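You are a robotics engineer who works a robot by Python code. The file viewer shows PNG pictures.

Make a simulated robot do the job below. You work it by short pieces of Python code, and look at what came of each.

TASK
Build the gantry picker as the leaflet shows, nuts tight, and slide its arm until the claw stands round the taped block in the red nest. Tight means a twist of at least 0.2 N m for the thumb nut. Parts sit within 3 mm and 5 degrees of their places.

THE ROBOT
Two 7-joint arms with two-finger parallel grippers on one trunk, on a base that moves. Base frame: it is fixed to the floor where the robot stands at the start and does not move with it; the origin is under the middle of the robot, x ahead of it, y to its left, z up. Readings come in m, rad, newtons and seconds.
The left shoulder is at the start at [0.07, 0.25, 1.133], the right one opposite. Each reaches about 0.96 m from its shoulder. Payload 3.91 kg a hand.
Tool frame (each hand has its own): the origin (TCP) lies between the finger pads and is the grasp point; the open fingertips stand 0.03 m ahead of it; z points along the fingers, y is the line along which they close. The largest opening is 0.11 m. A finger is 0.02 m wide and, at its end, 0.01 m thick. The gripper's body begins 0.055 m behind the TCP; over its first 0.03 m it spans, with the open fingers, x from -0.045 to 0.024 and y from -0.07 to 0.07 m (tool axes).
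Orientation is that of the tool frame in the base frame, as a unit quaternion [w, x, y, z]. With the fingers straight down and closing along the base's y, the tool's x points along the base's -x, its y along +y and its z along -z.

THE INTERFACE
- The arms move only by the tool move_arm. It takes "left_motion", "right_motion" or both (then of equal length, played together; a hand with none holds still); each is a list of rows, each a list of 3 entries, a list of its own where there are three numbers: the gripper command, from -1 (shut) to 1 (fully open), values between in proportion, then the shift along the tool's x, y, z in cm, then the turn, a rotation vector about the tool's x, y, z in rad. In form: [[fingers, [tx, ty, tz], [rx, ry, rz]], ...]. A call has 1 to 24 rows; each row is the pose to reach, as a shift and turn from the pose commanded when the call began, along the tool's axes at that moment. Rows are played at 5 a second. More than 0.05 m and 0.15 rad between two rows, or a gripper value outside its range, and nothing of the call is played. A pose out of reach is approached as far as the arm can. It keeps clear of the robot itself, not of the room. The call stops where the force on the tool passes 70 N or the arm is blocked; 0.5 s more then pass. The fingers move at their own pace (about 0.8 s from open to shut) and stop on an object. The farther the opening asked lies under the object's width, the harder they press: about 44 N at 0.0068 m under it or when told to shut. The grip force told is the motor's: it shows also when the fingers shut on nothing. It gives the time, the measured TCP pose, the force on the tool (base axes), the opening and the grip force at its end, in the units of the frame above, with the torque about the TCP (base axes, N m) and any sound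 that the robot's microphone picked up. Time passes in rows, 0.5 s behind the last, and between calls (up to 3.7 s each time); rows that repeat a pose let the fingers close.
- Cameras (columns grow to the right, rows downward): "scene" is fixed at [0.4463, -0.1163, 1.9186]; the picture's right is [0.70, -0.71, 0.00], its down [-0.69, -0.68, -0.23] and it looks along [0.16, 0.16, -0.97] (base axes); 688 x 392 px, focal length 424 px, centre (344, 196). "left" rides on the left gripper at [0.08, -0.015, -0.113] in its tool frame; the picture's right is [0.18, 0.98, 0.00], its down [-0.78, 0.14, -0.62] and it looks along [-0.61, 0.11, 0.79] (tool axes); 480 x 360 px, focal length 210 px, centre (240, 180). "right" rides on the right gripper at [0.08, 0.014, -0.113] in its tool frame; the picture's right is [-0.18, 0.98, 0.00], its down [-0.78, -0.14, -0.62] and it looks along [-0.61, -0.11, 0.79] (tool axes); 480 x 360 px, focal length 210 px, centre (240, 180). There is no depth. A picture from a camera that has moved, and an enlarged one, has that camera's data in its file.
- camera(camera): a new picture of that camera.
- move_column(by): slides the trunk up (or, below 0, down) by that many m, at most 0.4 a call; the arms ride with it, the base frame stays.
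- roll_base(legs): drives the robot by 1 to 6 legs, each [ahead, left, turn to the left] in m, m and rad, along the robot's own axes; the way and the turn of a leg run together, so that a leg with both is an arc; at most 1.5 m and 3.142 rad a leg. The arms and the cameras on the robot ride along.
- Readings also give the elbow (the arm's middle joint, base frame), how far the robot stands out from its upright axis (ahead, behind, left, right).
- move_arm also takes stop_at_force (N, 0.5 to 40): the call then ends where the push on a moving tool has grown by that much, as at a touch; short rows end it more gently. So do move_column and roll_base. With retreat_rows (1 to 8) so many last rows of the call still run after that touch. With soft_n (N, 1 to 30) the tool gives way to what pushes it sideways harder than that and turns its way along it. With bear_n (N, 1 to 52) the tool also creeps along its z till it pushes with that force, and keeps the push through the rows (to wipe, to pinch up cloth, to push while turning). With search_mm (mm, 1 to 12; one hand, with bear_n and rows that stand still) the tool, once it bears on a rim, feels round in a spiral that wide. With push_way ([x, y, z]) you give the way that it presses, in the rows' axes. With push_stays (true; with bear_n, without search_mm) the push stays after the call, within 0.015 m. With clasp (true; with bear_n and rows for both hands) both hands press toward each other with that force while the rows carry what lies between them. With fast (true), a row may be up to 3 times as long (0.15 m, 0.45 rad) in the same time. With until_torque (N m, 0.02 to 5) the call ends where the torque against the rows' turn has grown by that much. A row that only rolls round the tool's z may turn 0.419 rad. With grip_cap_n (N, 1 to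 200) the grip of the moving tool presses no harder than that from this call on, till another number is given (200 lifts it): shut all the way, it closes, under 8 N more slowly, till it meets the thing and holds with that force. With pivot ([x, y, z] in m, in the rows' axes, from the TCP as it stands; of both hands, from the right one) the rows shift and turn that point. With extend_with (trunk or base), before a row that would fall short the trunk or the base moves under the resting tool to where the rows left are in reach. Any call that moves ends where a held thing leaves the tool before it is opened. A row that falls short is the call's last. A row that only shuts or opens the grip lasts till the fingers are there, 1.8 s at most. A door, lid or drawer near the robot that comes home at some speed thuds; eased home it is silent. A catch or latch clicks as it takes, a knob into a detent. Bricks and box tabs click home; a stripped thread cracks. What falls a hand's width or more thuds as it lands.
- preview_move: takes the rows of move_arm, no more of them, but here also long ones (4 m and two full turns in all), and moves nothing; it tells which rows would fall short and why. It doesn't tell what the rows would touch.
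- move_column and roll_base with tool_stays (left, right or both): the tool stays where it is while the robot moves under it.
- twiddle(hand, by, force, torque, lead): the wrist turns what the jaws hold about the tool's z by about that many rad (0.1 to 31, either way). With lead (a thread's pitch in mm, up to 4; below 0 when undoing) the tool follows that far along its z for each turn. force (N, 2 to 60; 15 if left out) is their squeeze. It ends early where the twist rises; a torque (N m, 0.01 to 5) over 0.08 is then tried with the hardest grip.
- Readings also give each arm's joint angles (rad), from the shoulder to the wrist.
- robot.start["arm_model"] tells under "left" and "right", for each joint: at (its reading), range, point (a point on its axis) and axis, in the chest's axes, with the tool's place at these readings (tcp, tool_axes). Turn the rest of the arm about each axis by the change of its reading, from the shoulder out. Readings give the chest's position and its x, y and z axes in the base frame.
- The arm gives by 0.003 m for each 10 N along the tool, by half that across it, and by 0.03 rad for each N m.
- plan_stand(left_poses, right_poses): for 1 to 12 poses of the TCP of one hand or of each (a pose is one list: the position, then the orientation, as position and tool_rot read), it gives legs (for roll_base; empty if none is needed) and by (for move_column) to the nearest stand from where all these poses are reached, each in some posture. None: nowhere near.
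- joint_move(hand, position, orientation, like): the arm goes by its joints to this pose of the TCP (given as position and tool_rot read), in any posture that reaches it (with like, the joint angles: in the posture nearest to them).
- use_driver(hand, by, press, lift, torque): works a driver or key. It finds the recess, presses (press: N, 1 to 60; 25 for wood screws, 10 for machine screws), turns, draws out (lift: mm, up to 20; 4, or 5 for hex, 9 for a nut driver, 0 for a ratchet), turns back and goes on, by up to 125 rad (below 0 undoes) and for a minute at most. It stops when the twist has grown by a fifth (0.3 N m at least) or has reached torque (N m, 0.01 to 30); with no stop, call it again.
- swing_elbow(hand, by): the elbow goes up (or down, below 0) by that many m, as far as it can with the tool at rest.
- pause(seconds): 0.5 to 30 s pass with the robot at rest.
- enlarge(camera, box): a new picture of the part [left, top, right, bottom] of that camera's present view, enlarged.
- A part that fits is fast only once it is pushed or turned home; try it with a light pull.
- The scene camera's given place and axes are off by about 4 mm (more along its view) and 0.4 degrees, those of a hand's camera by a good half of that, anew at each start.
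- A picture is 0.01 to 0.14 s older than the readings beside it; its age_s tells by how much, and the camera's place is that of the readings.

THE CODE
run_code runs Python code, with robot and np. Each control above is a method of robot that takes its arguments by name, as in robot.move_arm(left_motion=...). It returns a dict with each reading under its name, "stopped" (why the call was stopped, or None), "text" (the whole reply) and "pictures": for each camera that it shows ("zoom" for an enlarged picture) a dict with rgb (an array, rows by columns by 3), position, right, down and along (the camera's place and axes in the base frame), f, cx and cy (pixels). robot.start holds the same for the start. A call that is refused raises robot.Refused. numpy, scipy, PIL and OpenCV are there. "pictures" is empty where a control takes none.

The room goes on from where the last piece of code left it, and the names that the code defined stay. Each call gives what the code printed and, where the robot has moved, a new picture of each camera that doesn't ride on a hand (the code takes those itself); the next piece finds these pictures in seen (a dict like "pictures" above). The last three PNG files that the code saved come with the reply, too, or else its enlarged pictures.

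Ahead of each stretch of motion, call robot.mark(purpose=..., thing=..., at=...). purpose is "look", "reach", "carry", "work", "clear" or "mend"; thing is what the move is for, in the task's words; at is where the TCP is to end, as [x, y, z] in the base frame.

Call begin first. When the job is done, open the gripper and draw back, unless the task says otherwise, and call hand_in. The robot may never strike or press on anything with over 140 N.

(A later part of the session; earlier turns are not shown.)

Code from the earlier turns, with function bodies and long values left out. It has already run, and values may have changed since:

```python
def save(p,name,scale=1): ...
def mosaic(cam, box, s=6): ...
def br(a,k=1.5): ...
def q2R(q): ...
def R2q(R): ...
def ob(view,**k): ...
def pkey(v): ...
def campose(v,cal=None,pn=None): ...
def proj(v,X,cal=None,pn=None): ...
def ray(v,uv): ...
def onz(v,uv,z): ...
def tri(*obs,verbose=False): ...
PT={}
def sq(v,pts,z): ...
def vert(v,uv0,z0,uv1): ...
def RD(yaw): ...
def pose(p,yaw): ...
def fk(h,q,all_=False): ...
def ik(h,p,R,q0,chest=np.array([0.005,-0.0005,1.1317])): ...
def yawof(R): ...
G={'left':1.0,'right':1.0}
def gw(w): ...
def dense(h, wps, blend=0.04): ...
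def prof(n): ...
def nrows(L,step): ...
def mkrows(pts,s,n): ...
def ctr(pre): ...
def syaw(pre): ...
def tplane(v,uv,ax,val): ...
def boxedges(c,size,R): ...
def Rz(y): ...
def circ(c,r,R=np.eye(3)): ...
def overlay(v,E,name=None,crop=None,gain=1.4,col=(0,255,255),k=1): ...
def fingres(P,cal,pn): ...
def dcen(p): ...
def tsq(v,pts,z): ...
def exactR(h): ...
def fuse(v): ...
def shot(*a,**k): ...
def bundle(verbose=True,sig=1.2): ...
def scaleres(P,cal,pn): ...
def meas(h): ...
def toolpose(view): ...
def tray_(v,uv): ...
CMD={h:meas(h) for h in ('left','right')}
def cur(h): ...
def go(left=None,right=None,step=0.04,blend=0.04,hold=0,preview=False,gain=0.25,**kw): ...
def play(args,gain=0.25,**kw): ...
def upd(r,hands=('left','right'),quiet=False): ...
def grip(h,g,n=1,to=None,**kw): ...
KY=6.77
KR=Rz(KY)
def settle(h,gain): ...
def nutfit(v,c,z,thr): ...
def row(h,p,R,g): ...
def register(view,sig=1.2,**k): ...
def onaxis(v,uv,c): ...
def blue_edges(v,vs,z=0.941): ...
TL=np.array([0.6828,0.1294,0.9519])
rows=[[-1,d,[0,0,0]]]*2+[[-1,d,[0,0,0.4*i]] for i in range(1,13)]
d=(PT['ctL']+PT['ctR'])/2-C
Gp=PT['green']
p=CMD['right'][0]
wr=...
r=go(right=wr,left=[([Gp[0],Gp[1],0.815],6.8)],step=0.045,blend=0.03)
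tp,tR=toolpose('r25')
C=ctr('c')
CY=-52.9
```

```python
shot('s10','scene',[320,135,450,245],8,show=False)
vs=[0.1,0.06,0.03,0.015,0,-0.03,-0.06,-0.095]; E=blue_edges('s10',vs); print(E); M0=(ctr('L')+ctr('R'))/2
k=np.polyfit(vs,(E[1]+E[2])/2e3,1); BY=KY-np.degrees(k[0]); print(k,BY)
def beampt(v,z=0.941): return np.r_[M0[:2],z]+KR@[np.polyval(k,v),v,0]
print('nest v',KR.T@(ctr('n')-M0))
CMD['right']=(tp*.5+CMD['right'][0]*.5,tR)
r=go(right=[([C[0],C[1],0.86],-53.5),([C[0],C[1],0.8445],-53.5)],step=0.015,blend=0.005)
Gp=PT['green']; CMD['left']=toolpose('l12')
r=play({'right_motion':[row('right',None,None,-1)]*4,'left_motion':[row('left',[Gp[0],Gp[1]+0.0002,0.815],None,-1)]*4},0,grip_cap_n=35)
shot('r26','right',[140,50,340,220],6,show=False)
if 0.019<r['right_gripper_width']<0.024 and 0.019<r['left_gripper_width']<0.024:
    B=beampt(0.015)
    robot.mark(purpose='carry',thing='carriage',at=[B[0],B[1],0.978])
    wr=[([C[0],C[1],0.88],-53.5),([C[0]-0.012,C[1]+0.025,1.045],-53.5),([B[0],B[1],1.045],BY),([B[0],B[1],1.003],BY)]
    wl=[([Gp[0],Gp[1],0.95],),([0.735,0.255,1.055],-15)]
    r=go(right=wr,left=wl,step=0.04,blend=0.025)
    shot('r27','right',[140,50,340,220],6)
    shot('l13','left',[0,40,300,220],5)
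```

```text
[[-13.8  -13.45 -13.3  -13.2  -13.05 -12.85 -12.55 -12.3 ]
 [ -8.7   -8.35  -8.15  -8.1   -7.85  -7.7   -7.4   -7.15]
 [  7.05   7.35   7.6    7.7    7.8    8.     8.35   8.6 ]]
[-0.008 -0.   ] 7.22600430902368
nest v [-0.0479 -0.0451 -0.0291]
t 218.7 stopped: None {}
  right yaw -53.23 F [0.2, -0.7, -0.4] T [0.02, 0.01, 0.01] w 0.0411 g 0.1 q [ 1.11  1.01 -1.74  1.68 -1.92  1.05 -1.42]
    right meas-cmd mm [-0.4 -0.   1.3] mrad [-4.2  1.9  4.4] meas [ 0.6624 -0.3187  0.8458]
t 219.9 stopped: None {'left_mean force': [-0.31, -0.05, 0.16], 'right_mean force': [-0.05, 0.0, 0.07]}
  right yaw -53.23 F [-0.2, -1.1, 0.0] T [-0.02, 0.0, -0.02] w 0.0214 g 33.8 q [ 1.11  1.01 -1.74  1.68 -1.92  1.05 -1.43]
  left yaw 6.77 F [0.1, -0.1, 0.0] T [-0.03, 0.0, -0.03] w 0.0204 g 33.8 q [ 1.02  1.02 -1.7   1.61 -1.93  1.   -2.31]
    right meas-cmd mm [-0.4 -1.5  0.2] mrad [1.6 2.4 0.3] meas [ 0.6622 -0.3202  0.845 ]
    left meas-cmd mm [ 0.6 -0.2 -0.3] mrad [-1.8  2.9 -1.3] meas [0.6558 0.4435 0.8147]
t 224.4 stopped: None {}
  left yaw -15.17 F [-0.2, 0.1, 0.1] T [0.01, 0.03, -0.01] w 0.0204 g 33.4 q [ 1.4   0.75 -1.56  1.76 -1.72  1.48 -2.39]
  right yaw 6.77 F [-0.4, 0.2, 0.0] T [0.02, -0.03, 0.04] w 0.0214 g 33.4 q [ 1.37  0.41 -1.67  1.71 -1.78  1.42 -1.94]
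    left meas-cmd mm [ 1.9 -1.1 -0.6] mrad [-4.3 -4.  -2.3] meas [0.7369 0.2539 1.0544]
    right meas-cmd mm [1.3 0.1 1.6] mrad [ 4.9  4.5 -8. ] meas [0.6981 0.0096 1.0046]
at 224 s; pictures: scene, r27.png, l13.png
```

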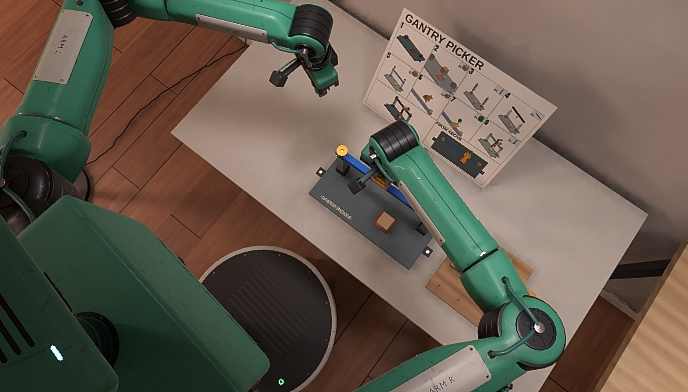

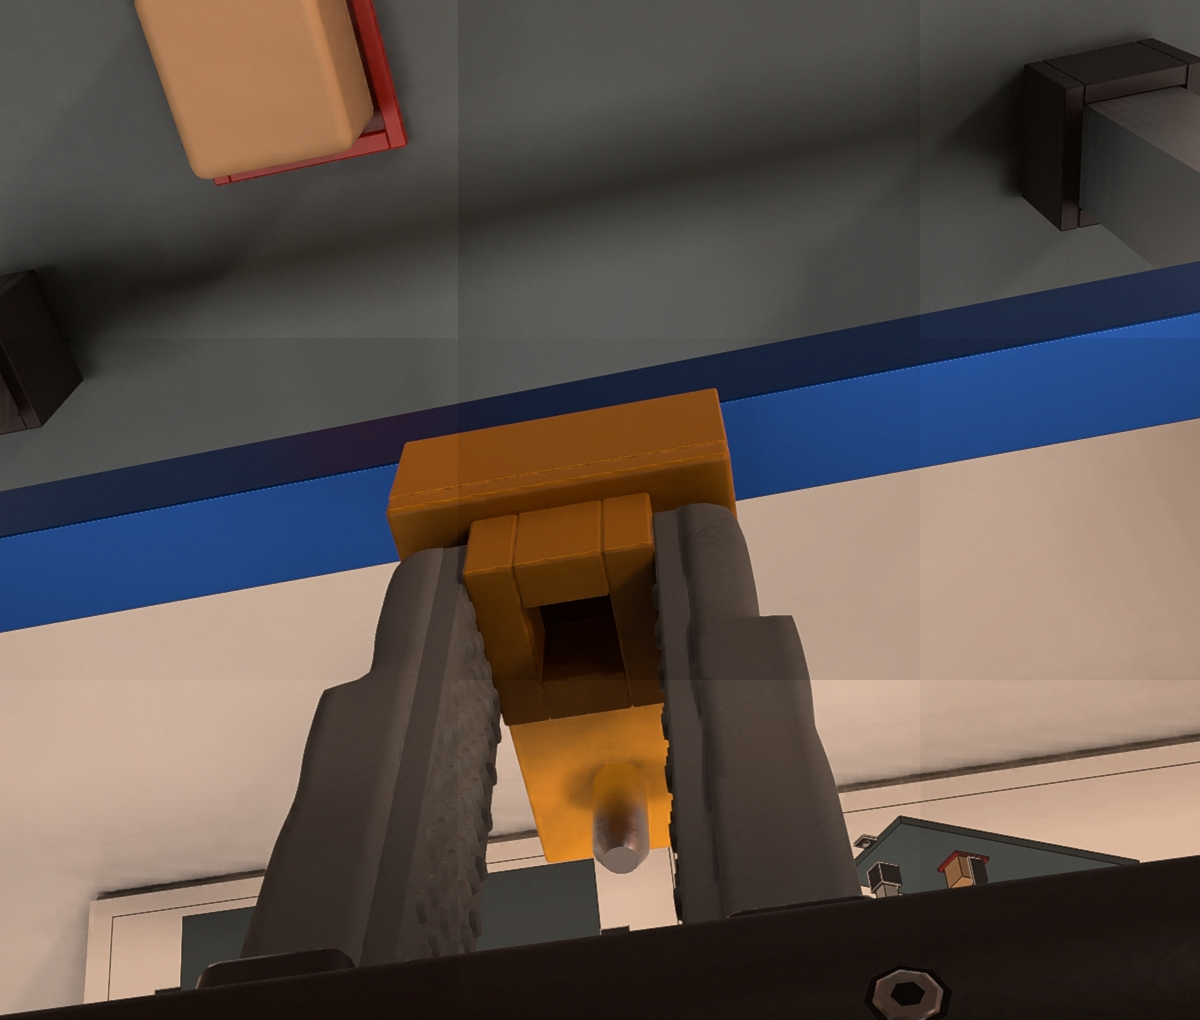

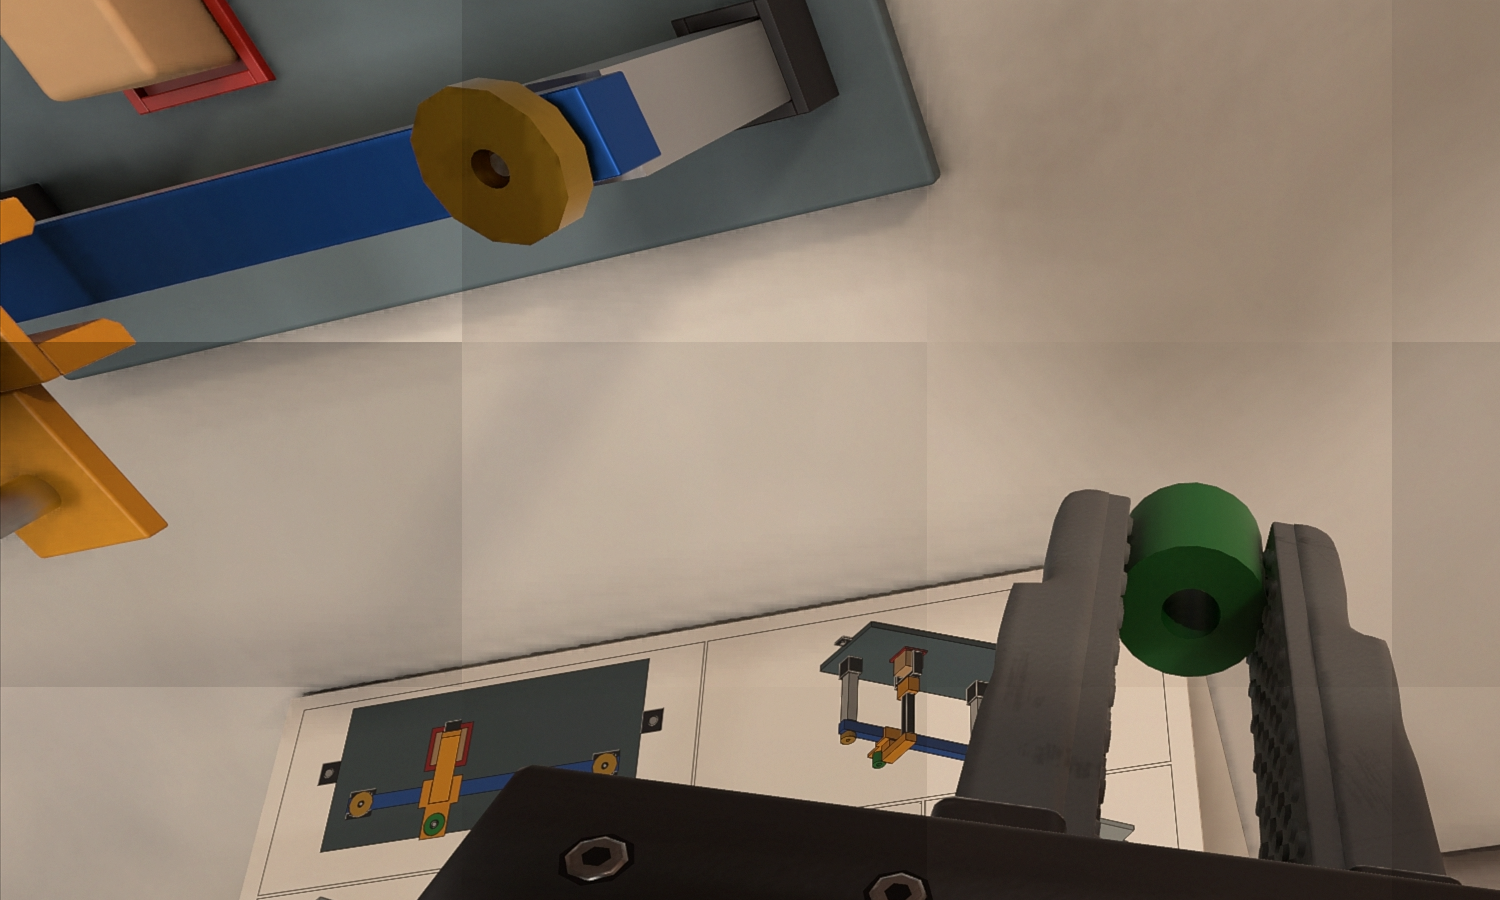

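```python
tp,tR=register('r27',nFL=(407,146),nFR=(217,185),LNR=(1067,90),LFR=(1061,231)); print(tp,tR[:,2])
register('l13',nFL=(270,80),nFR=(140,114),LFL=(805,113),LNR=(671,20),pFL=(933,184))
BR=Rz(BY); B=beampt(0.015); K=lambda X: (BR.T@(X-B)*1e3).round(2)
print('beam r27',[K(onz('r27',u,.941)) for u in [(0,537),(1200,313),(0,632),(1200,418)]])
zb=tp[2]-0.0195
print('boss',[K(onz('r27',u,zb)) for u in [(464,575),(654,545),(505,726),(525,609),(610,596)]])
print('roof',[K(onz('r27',u,zb-.014)) for u in [(387,512),(727,454),(548,863)]],'pin',K(onz('r27',(622,859),zb+.0028)))
print('legs',[K(onz('r27',u,zb-.0357)) for u in [(405,443),(716,388)]])
print('beam l13',[K(onz('l13',u,.941)) for u in [(40,224),(405,132),(30,320),(445,218)]])
print('legs l13',[K(onz('l13',u,zb-.0357)) for u in [(17,198),(35,221),(119,321),(136,342)]])
```

```text
reg [-0.2   0.02  0.46 -0.31 -0.12 -0.25] res [ 0.5 -0.5  0.5  0.6 -1.2 -0.3  0.1  0.2]
[0.6984 0.0093 1.0042] [-0.0041  0.0047 -1.    ]
reg [ 0.76 -0.49  0.08  0.7   1.03  0.62] res [-0.5  0.1  0.5 -0.3  3.2 -0.9 -1.3  1.3 -0.6 -1.2]
beam r27 [array([ -7.71, -89.02,   0.  ]), array([-7.33, 89.67,  0.  ]), array([  7.97, -97.06,   0.  ]), array([ 8.26, 91.13,  0.  ])]
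boss [array([ -9.77, -11.19,  43.73]), array([-9.3 , 11.58, 43.73]), array([ 12.48, -11.56,  43.73]), array([-3.88, -5.13, 43.73]), array([-3.64,  5.29, 43.73])]
roof [array([-13.22, -21.49,  29.73]), array([-12.61,  21.82,  29.73]), array([ 48.58, -14.18,  29.73])] pin [35.46 -0.43 46.53]
legs [array([-13.37, -21.71,   8.03]), array([-12.79,  22.21,   8.03])]
beam l13 [array([-7.39, 13.87,  0.  ]), array([-7.05, 97.93,  0.  ]), array([ 8.45, -5.1 ,  0.  ]), array([ 8.38, 95.61,  0.  ])]
legs l13 [array([-12.46,  22.18,   8.03]), array([-8.24, 21.96,  8.03]), array([11.63, 22.12,  8.03]), array([16.08, 22.02,  8.03])]
at 224 s; pictures: none, as the robot has not moved
```

```python
p=CMD['right'][0]+BR@[-0.0011,0,0]
r=go(right=[([p[0],p[1],1.0005],BY+0.05),([p[0],p[1],0.970],)],step=0.005,blend=0.001,stop_at_force=7)
shot('r28','right',[140,50,340,220],5)
shot('l14','left',[0,60,140,170],6);
```

```text
t 226.5 stopped: stopped in row 8 (right hand): the force on the tool changed by as much as was asked; the commanded pose now lies on the row's line, as far along as the tool got {'stopped in row 8 (right hand)': "the force on the tool changed by as much as was asked; the commanded pose now lies on the row's line, as far along as the tool got"}
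  right yaw 7.34 F [0.0, 0.8, -0.4] T [-0.01, 0.0, -0.04] w 0.0214 g 34.0 q [ 1.34  0.4  -1.69  1.69 -1.82  1.39 -1.95]
    right meas-cmd mm [ 0.9 -0.4  8.4] mrad [-0.8 -1.5  0.3] meas [0.6969 0.009  0.9784]
at 227 s; pictures: scene, r28.png, l14.png
```

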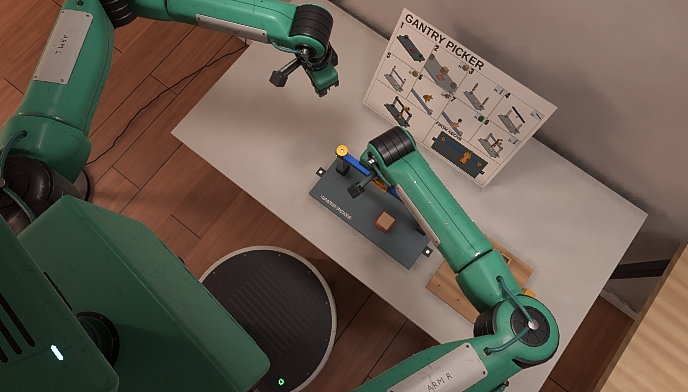

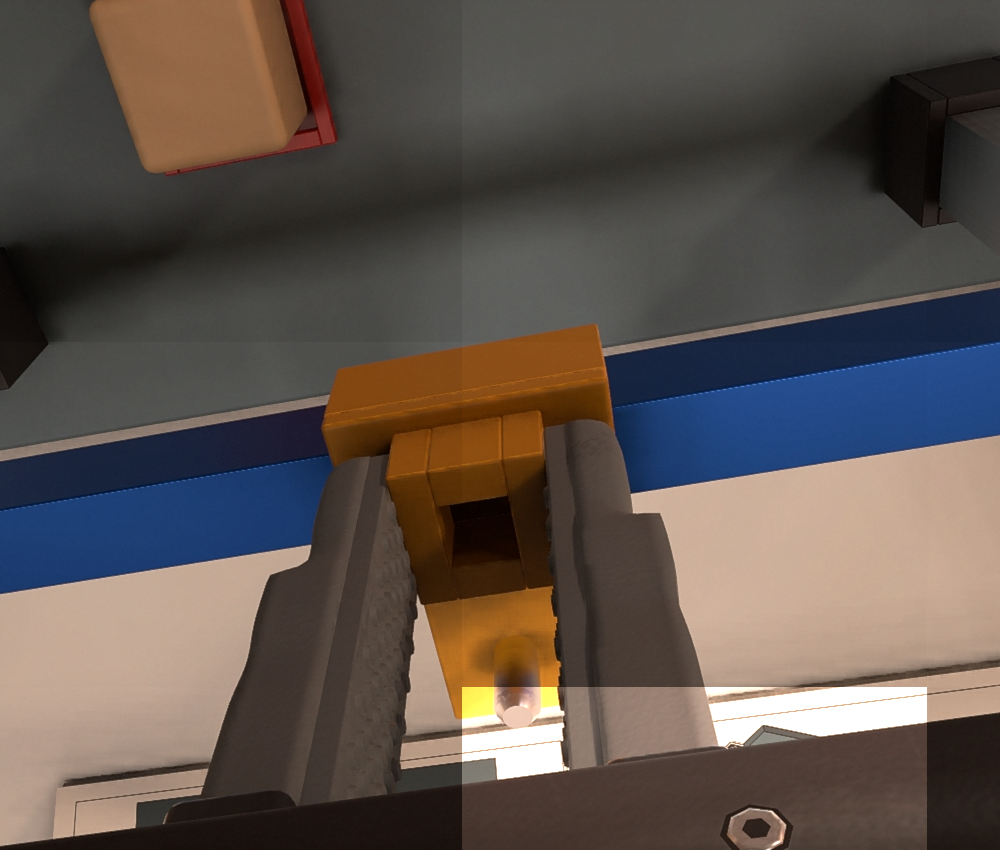

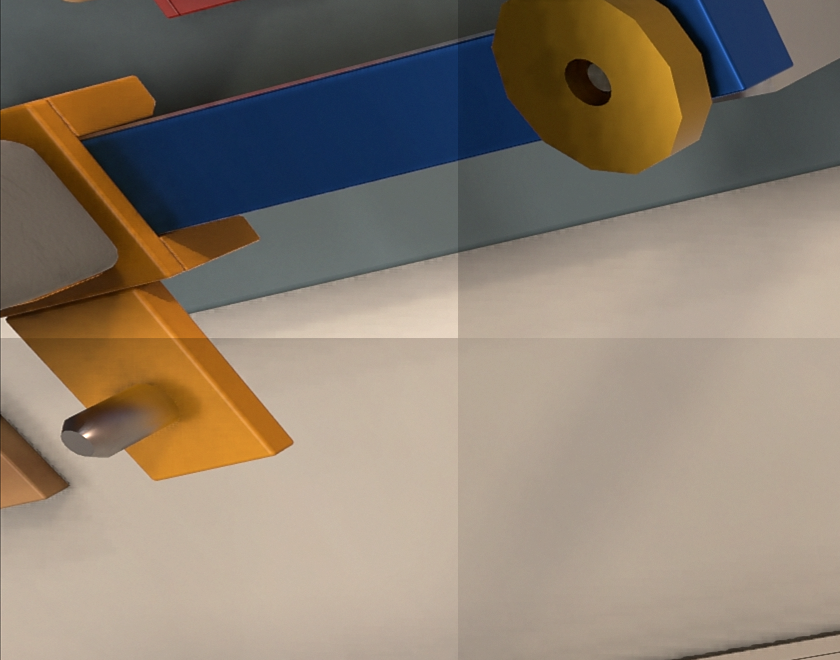

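```python
robot.mark(purpose='clear',thing='carriage',at=[0.697,0.009,1.04])
r=grip('right',gw(0.042)); settle('right',1)
robot.mark(purpose='reach',thing='arm',at=[0.715,-0.3976,1.003])
p=CMD['right'][0]
r=go(right=[([p[0],p[1],1.05],),([0.715,-0.3976,1.05],6.8)],step=0.045,blend=0.025)
shot('s11','scene',[360,160,420,215],14)
shot('r29','right',[140,0,340,220],5)
shot('l15','left',[0,60,140,170],6);
```

```text
t 227.2 stopped: None {'left_mean force': [0.19, 0.32, -0.28], 'right_mean force': [0.0, 0.05, -0.01]}
  right yaw 7.34 F [0.1, 0.3, -0.6] T [0.0, -0.04, -0.02] w 0.0417 g 0.1 q [ 1.34  0.4  -1.69  1.69 -1.82  1.39 -1.95]
    right meas-cmd mm [-0.2 -0.7  1.4] mrad [-0.6  1.1  0.8] meas [0.6967 0.0083 0.9798]
    right meas-cmd mm [-0.2 -0.7  1.4] mrad [-0.6  1.1  0.8] meas [0.6967 0.0083 0.9798]
t 230.9 stopped: None {}
  right yaw 6.77 F [1.0, -0.8, 0.1] T [-0.02, 0.04, -0.03] w 0.0417 g 0.0 q [ 1.42  1.18 -1.61  1.71 -1.65  1.4  -2.73]
    right meas-cmd mm [ 0.4  2.2 -2.1] mrad [ 2.8 -0.2  2.2] meas [ 0.7154 -0.3954  1.0479]
at 231 s; pictures: scene, s11.png, r29.png, l15.png
```

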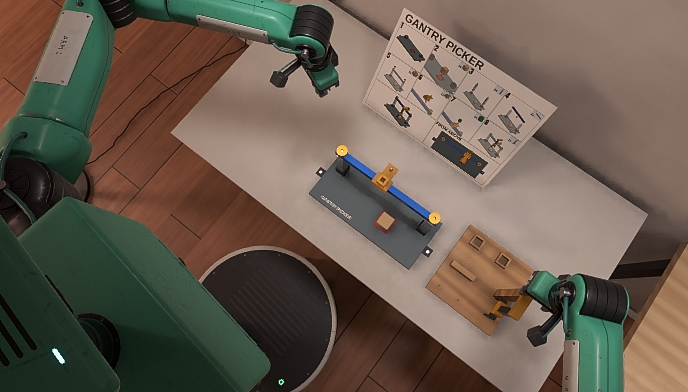

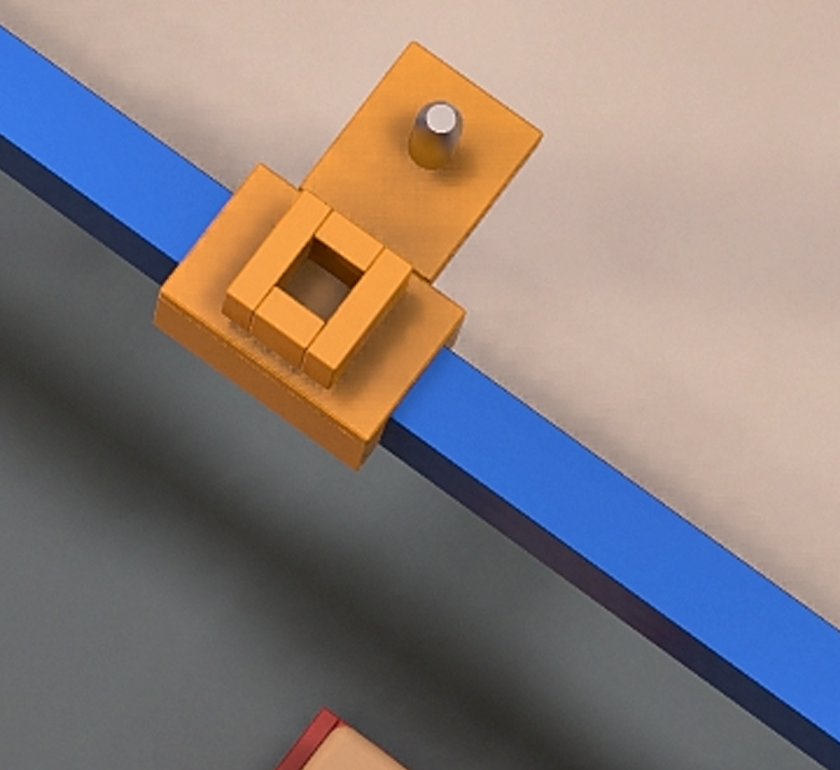

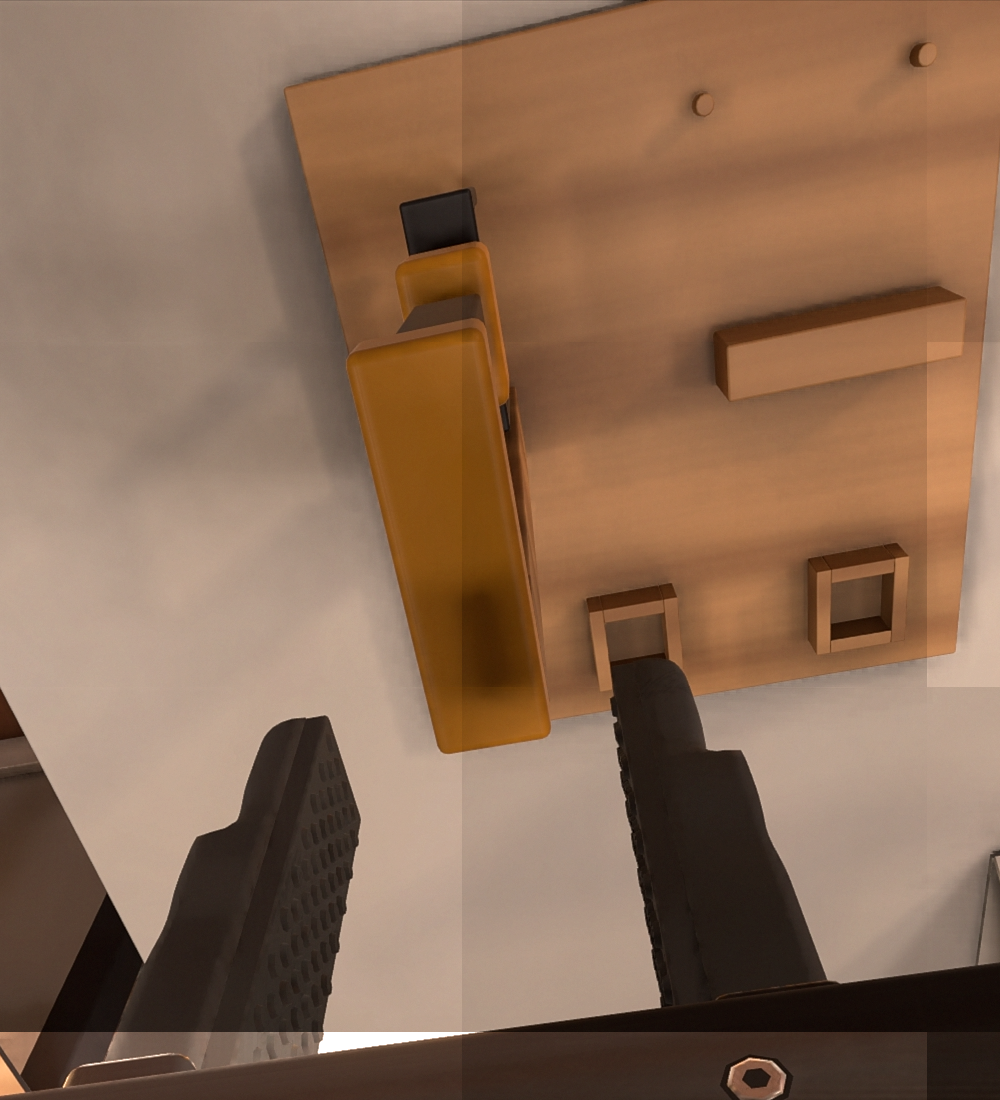

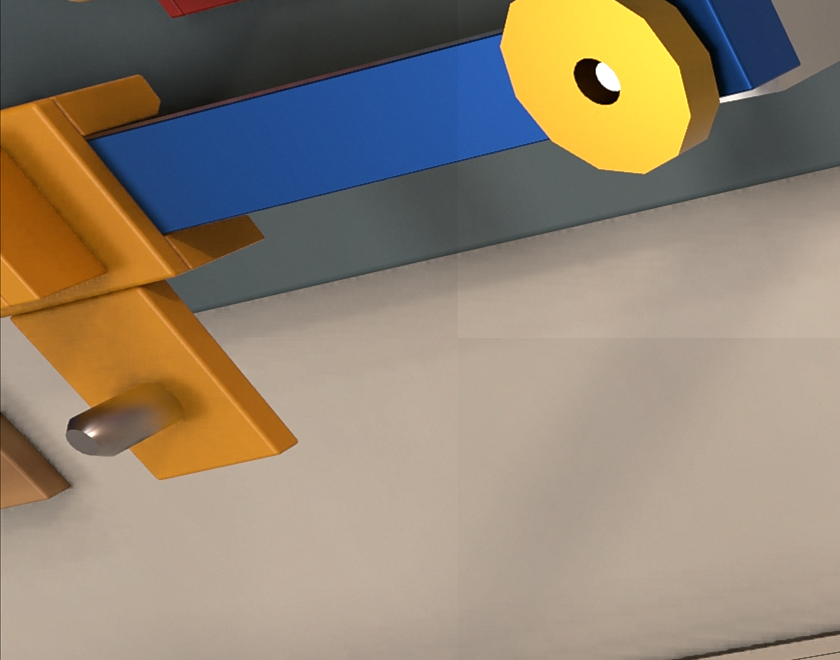

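```python
Pn=onz('s11',(441,118),0.9618); print(Pn,K(Pn))
sq('s11',[(225,291),(306,190),(414,268),(332,368)],0.959)
robot.mark(purpose='carry',thing='green weight',at=[Pn[0],Pn[1],0.981])
r=go(left=[([Pn[0],Pn[1]+0.01,1.05],0),([Pn[0],Pn[1],1.027],0)],step=0.04,blend=0.02)
shot('l16','left',[150,30,330,200],6);
```

```text
[0.7305 0.0126 0.9618] [33.83 -1.16 20.8 ]
c [0.6963 0.0083 0.959 ] len [22.4804 22.4999 22.3782 22.1784] ang [   6.1423  -82.8779 -174.6864   97.4064]
t 233.8 stopped: None {}
  left yaw -0.23 F [-0.2, -0.2, -1.0] T [0.0, -0.01, 0.03] w 0.0204 g 33.8 q [ 1.35  0.22 -1.57  1.5  -1.78  1.51 -1.85]
    left meas-cmd mm [-2.   2.  -1.7] mrad [ 1.9 -1.5 -3.9] meas [0.7285 0.0146 1.0253]
at 234 s; pictures: scene, l16.png
```

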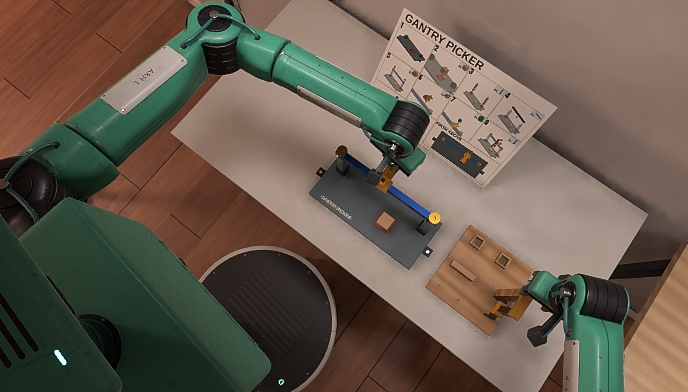

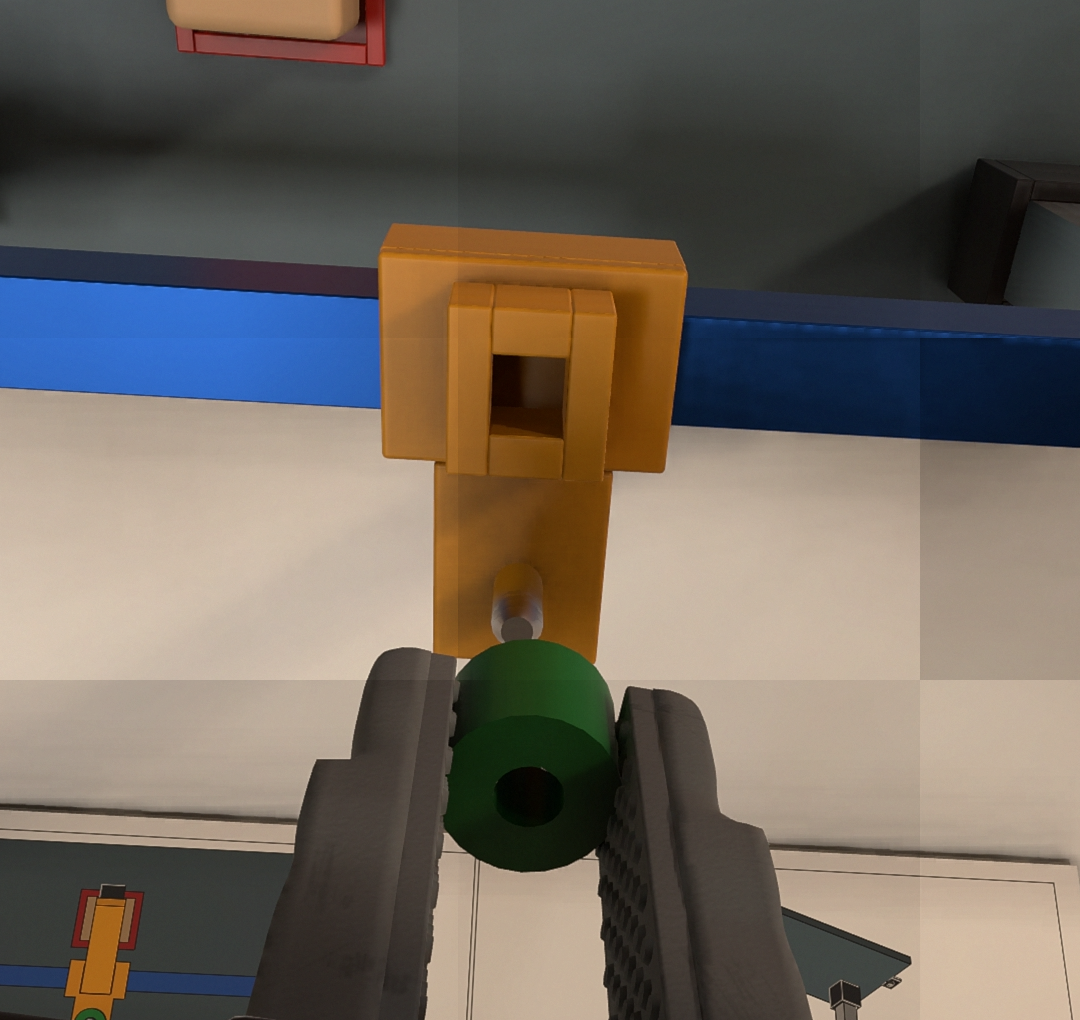

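```python
tp,tR=register('l16',nFL=(385,66),nFR=(177,51),LNR=(1017,178)); print(tp,tR[:,2],CMD['left'][0],CMD['left'][1][:,2])
sq('l16',[(378,250),(689,272),(664,473),(382,457)],0.945)
sq('l16',[(449,305),(617,317),(603,481),(448,473)],0.959)
Pn2=onz('l16',(516.5,631),0.9618); print(Pn2,Pn)
gt=tplane('l16',(529,796),2,0.0153); print(gt,tplane('l16',(529,716),2,0.0153),tplane('l16',(527,871),2,0.0153),tplane('l16',(529,639),2,0.036))
print((tp+tR@[gt[0],gt[1],.036]-Pn2)*1e3)
```

```text
reg [-0.21  0.42  0.27 -0.55 -0.6   0.55] res [-1.6 -0.7  1.3 -0.4  0.1  1.6]
[0.7291 0.0145 1.0254] [ 0.0021  0.0019 -1.    ] [0.7285 0.0146 1.0253] [ 0.0004  0.0005 -1.    ]
c [0.6966 0.0083 0.945 ] len [43.9656 28.6176 43.7936 28.9332] ang [  96.6491    6.7091  -82.939  -172.9486]
c [0.6967 0.0085 0.959 ] len [22.5498 22.1915 22.4738 22.5104] ang [  96.5248    7.2523  -82.665  -172.5589]
[0.7306 0.0125 0.9618] [0.7305 0.0126 0.9618]
[ 0.0001 -0.0001  0.0153] [ 0.0111 -0.0021  0.0153] [-0.0112  0.0017  0.0153] [ 0.0109 -0.0022  0.036 ]
[-1.5458  1.9338 27.6157]
at 234 s; pictures: none, as the robot has not moved
```

```python
p=CMD['left'][0]+[0.0011,-0.0014,0]
r=go(left=[([p[0],p[1],1.002],)],step=0.012,gain=0)
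shot('l17','left',[150,30,330,200],6);
```

```text
t 234.7 stopped: None {}
  left yaw -0.34 F [0.2, -0.4, -0.9] T [0.02, -0.01, -0.02] w 0.0204 g 33.7 q [ 1.32  0.2  -1.59  1.48 -1.81  1.48 -1.86]
    left meas-cmd mm [-0.3 -1.7  0.7] mrad [ 1.8 -2.2 -0.8] meas [0.7293 0.0116 1.0027]
at 235 s; pictures: scene, l17.png
```

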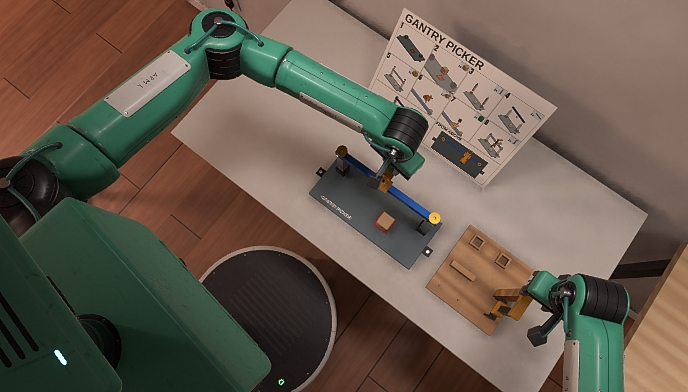

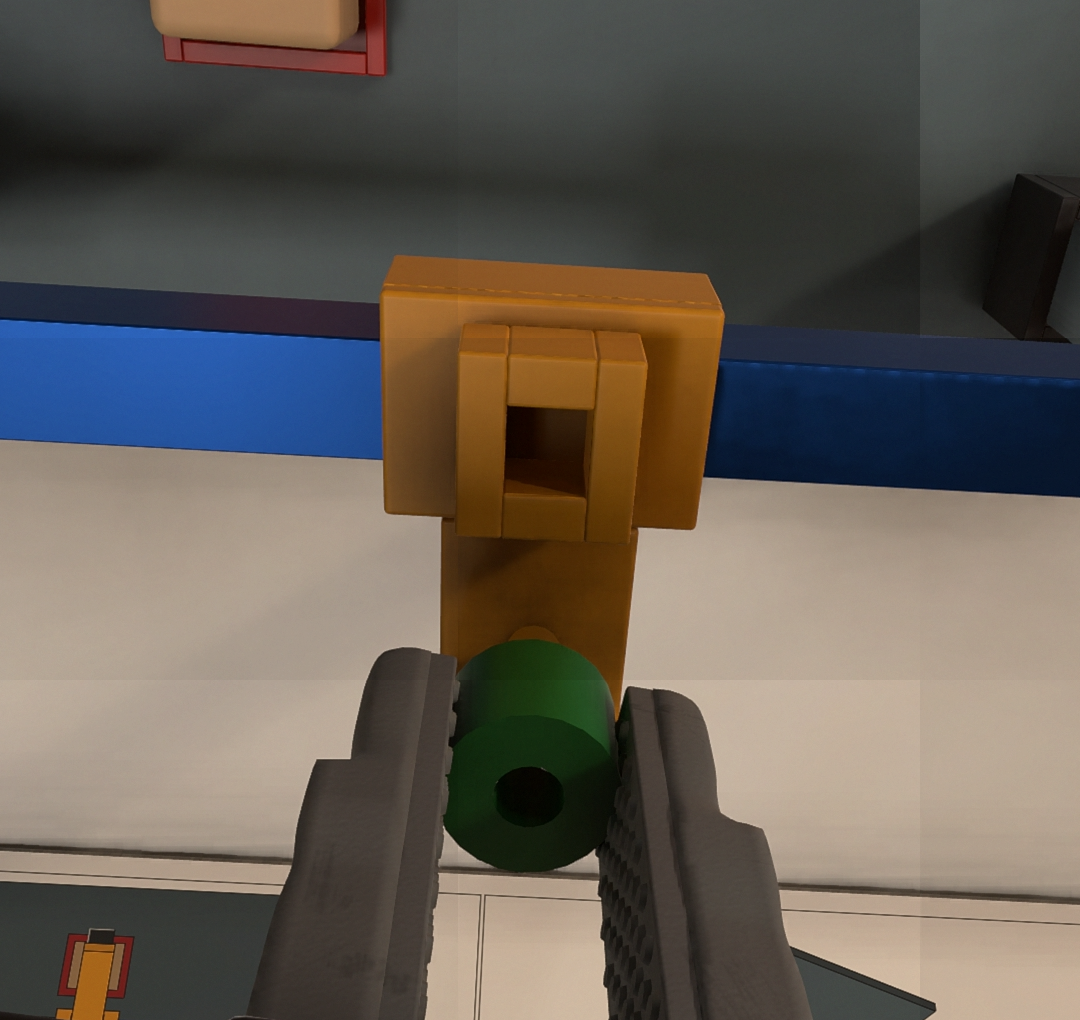

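```python
for n,u in zip(['w1','w2','w3','w4'],[(378,250),(689,272),(664,473),(382,457)]): PT[n]=onz('l16',u,.945)
for n,u in zip(['w5','w6','w7','w8'],[(449,305),(617,317),(603,481),(448,473)]): PT[n]=onz('l16',u,.959)
tp,tR=register('l17',w1=(380,290),w2=(725,311),w3=(695,530),w4=(385,513),w5=(458,351),w6=(648,363),w7=(630,543),w8=(456,536),nFL=(386,76),nFR=(165,61))
off=tp+tR@[gt[0],gt[1],.036]-Pn2; print(tp,off*1e3)
p=CMD['left'][0]-[off[0],off[1],0]; zend=p[2]-off[2]-0.0168+0.0003
r=go(left=[([p[0],p[1],p[2]-0.002],),([p[0],p[1],zend],)],step=0.003,blend=0.001,stop_at_force=3)
shot('l18','left',[150,30,330,200],5,gain=2);
```

```text
reg [ 0.41  0.14  0.3   0.71 -0.51  0.55] res [-0.3 -1.6  0.6  1.1 -0.4 -0.4 -0.9 -0.3  1.4  1.1 -0.6  2.  -0.6  0.1  1.5 -1.4 -1.5 -0.3  0.7 -0.8]
[0.7294 0.012  1.0025] [-1.2016 -0.5603  4.7095]
t 236.8 stopped: None {}
  left yaw -0.23 F [-0.2, 0.6, -0.9] T [0.02, 0.06, 0.0] w 0.0204 g 33.4 q [ 1.3   0.2  -1.61  1.44 -1.83  1.45 -1.88]
    left meas-cmd mm [ 1.  -1.8  1. ] mrad [ 2.   1.2 -0.2] meas [0.7317 0.012  0.9818]
at 237 s; pictures: scene, l18.png
```

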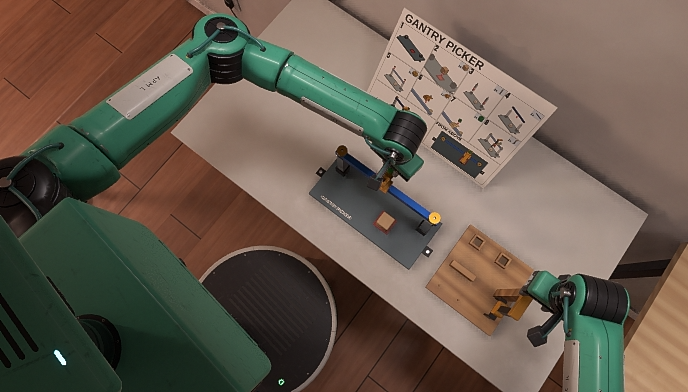

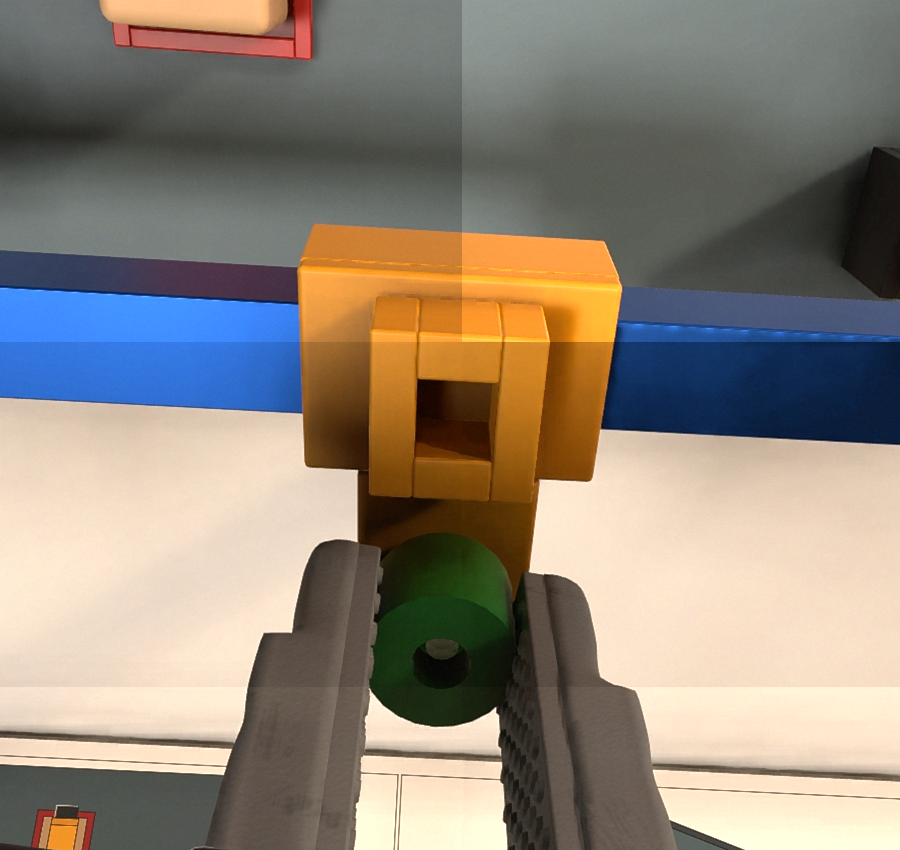

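```python
robot.mark(purpose='clear',thing='green weight',at=[0.75,0.235,1.04])
r=grip('left',gw(0.04))
p=CMD['left'][0]
r=go(left=[([p[0],p[1],1.04],),([0.75,0.235,1.04],-32)],step=0.04,blend=0.025)
register('r29',tNR=(285,89),peg1=(924,54),tFL=(955,653),wFR=(730,401))
for z in (0.9855,0.987): Pq=sq('r29',[(343,357),(487,330),(552,738),(441,756)],z)
sq('s9',[(694,871),(826,689),(884,733),(755,919)],0.9865)
Pq=sq('r29',[(343,357),(487,330),(552,738),(441,756)],0.9862)
far=(Pq[2]+Pq[3])/2; near=(Pq[0]+Pq[1])/2; d=(far-near)/np.linalg.norm(far-near); AY=np.degrees(np.arctan2(d[1],d[0])); Ga=far-d*0.019; print(far,near,AY,Ga)
robot.mark(purpose='reach',thing='arm',at=[Ga[0],Ga[1],1.003])
r=go(right=[([Ga[0],Ga[1],1.025],AY),([Ga[0],Ga[1],1.003],AY)],step=0.018,blend=0.005)
shot('r30','right',[140,0,340,220],5)
shot('l19','left',[0,40,200,200],6);
```

```text
t 237.4 stopped: None {'left_mean force': [-0.24, -0.17, -0.17], 'right_mean force': [-0.09, 0.41, -0.24]}
  left yaw -0.23 F [0.6, 1.1, -0.4] T [-0.01, 0.0, -0.01] w 0.0396 g 0.0 q [ 1.3   0.2  -1.61  1.44 -1.83  1.45 -1.88]
    left meas-cmd mm [ 0.4  1.2 -0.6] mrad [1.7 1.7 0. ] meas [0.7314 0.0132 0.9804]
t 240.0 stopped: None {}
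  left yaw -31.80 F [0.3, 0.2, -2.0] T [0.0, -0.01, 0.03] w 0.0396 g 0.1 q [ 1.39  0.69 -1.58  1.69 -1.73  1.46 -2.68]
    left meas-cmd mm [ 0.3  0.1 -0.2] mrad [-0.3  0.6  5. ] meas [0.7503 0.2351 1.0398]
reg [-0.04  0.12 -0.15  0.11  0.17 -0.35] res [-0.8  0.8  1.  -0.6 -0.2 -0.6 -0.2  0.4]
c [ 0.699  -0.3977  0.9855] len [22.1313 69.9581 21.5487 70.2953] ang [  95.8816    6.1819  -83.2364 -173.3425]
c [ 0.6985 -0.3976  0.987 ] len [21.9425 69.3612 21.3648 69.6955] ang [  95.8816    6.1819  -83.2364 -173.3425]
c [ 0.6979 -0.3978  0.9865] len [70.4088 21.0541 70.5653 22.1324] ang [   4.5456  -84.1989 -174.5765   95.3562]
c [ 0.6988 -0.3976  0.9862] len [22.0432 69.6795 21.4629 70.0154] ang [  95.8816    6.1819  -83.2364 -173.3425]
[ 0.7335 -0.3937  0.9862] [ 0.664  -0.4015  0.9862] 6.420276315107726 [ 0.7146 -0.3959  0.9862]
t 241.3 stopped: None {}
  right yaw 6.42 F [0.1, 0.3, -0.2] T [-0.05, -0.01, 0.0] w 0.0417 g 0.0 q [ 1.37  1.16 -1.66  1.67 -1.69  1.3  -2.72]
    right meas-cmd mm [ 1.6 -2.8  0.2] mrad [-2.1 -3.3  0.4] meas [ 0.7162 -0.3987  1.0032]
at 241 s; pictures: scene, r30.png, l19.png
```

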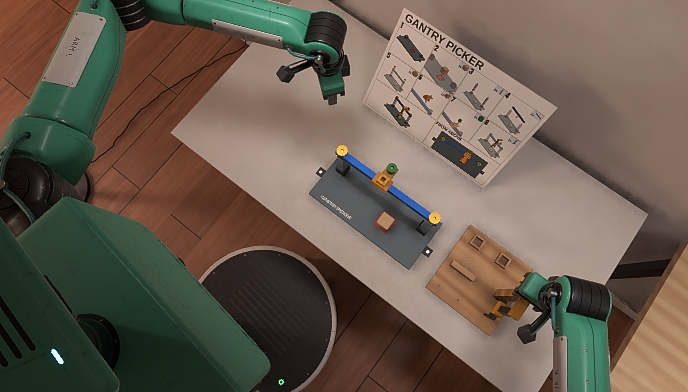

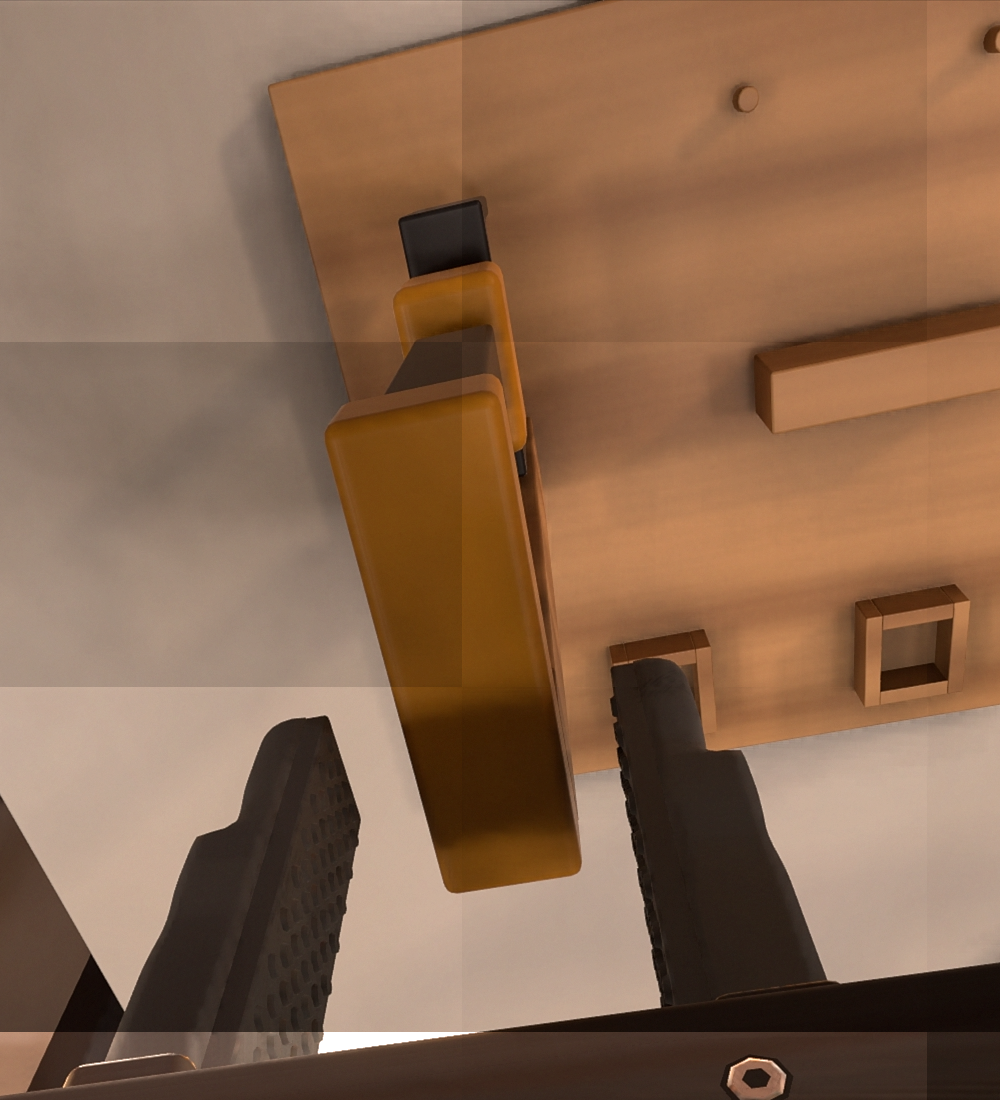

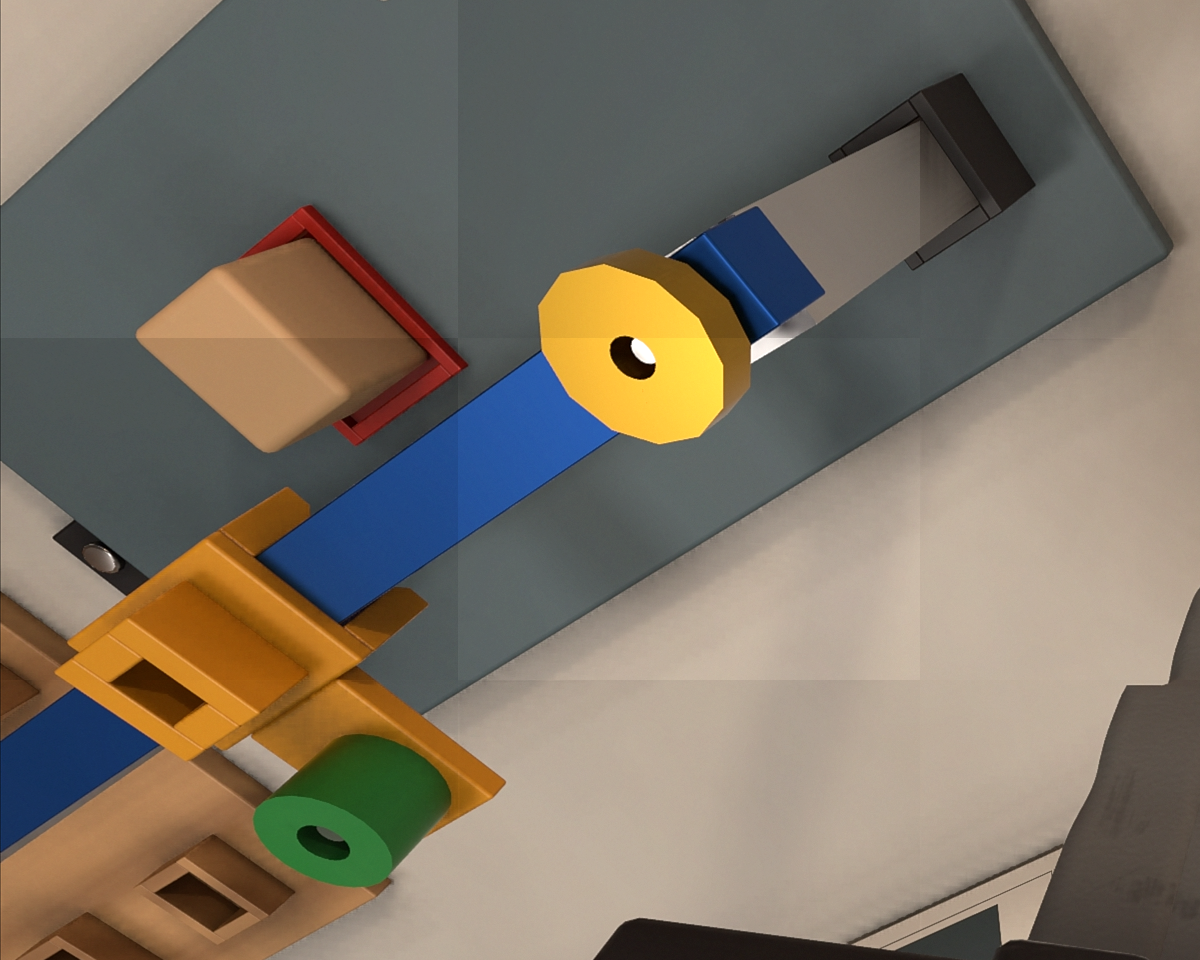

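```python
tp,tR=register('r30',tNR=(268,87),wFR=(772,434),hbFR=(864,706),hbNL=(970,600))
Pq=sq('r30',[(322,426),(506,391),(583,874),(448,896)],0.9862)
far=(Pq[2]+Pq[3])/2; near=(Pq[0]+Pq[1])/2; d=(far-near)/np.linalg.norm(far-near); Ga=far-d*0.019; off=Ga-tp; off[2]=0; print(tp,off,np.degrees(np.arctan2(d[1],d[0])))
rr=row('right',CMD['right'][0]+off,None,-1)
r=play({'right_motion':[[gw(0.036)]+rr[1:]]+[rr]*4},0,grip_cap_n=200)
shot('r31','right',[140,0,340,220],5,show=False)
shot('s12','scene',[360,160,420,215],14)
if 0.018<r['right_gripper_width']<0.024:
    Cb=np.array([0.6968,0.0083,0.959]); p=CMD['right'][0]; U=KR[:,0]
    t=Cb-U*0.008
    robot.mark(purpose='carry',thing='arm',at=[t[0],t[1],0.992])
    a=t-U*0.02
    r=go(right=[([p[0],p[1],1.052],),([a[0],a[1],1.052],6.9),([t[0],t[1],1.03],6.9),([t[0],t[1],1.014],6.9)],step=0.03,blend=0.02)
    shot('r32','right',[140,0,340,220],5)
    shot('l20','left',[0,90,110,200],10)
```

```text
reg [ 0.31 -0.24 -0.36  0.5   0.26  0.17] res [-0.4 -0.3  1.6 -0.2  0.1  0.4 -0.8 -0.2]
c [ 0.6984 -0.3977  0.9862] len [21.7398 69.8114 21.4531 70.4291] ang [  95.8848    5.9827  -82.4683 -173.7776]
[ 0.7158 -0.3983  1.0033] [-0.0014  0.0023  0.    ] 6.103080450362187
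t 242.6 stopped: None {'left_mean force': [0.28, 0.24, -0.29], 'right_mean force': [2.05, -1.43, 0.42]}
  right yaw 6.42 F [2.2, -2.0, 0.5] T [-0.04, -0.02, 0.03] w 0.0207 g 44.1 q [ 1.37  1.16 -1.66  1.68 -1.69  1.3  -2.72]
    right meas-cmd mm [-0.1 -0.2  0.8] mrad [-1.8 -2.5  0.7] meas [ 0.7147 -0.3966  1.0038]
t 247.6 stopped: None {}
  right yaw 6.88 F [0.3, 0.5, -0.5] T [-0.05, -0.05, 0.01] w 0.0207 g 43.6 q [ 1.38  0.42 -1.66  1.76 -1.78  1.44 -1.9 ]
    right meas-cmd mm [-2.3  0.7  1.8] mrad [-3.5 -3.1  0.1] meas [0.6865 0.008  1.0158]
at 248 s; pictures: scene, s12.png, r32.png, l20.png
```

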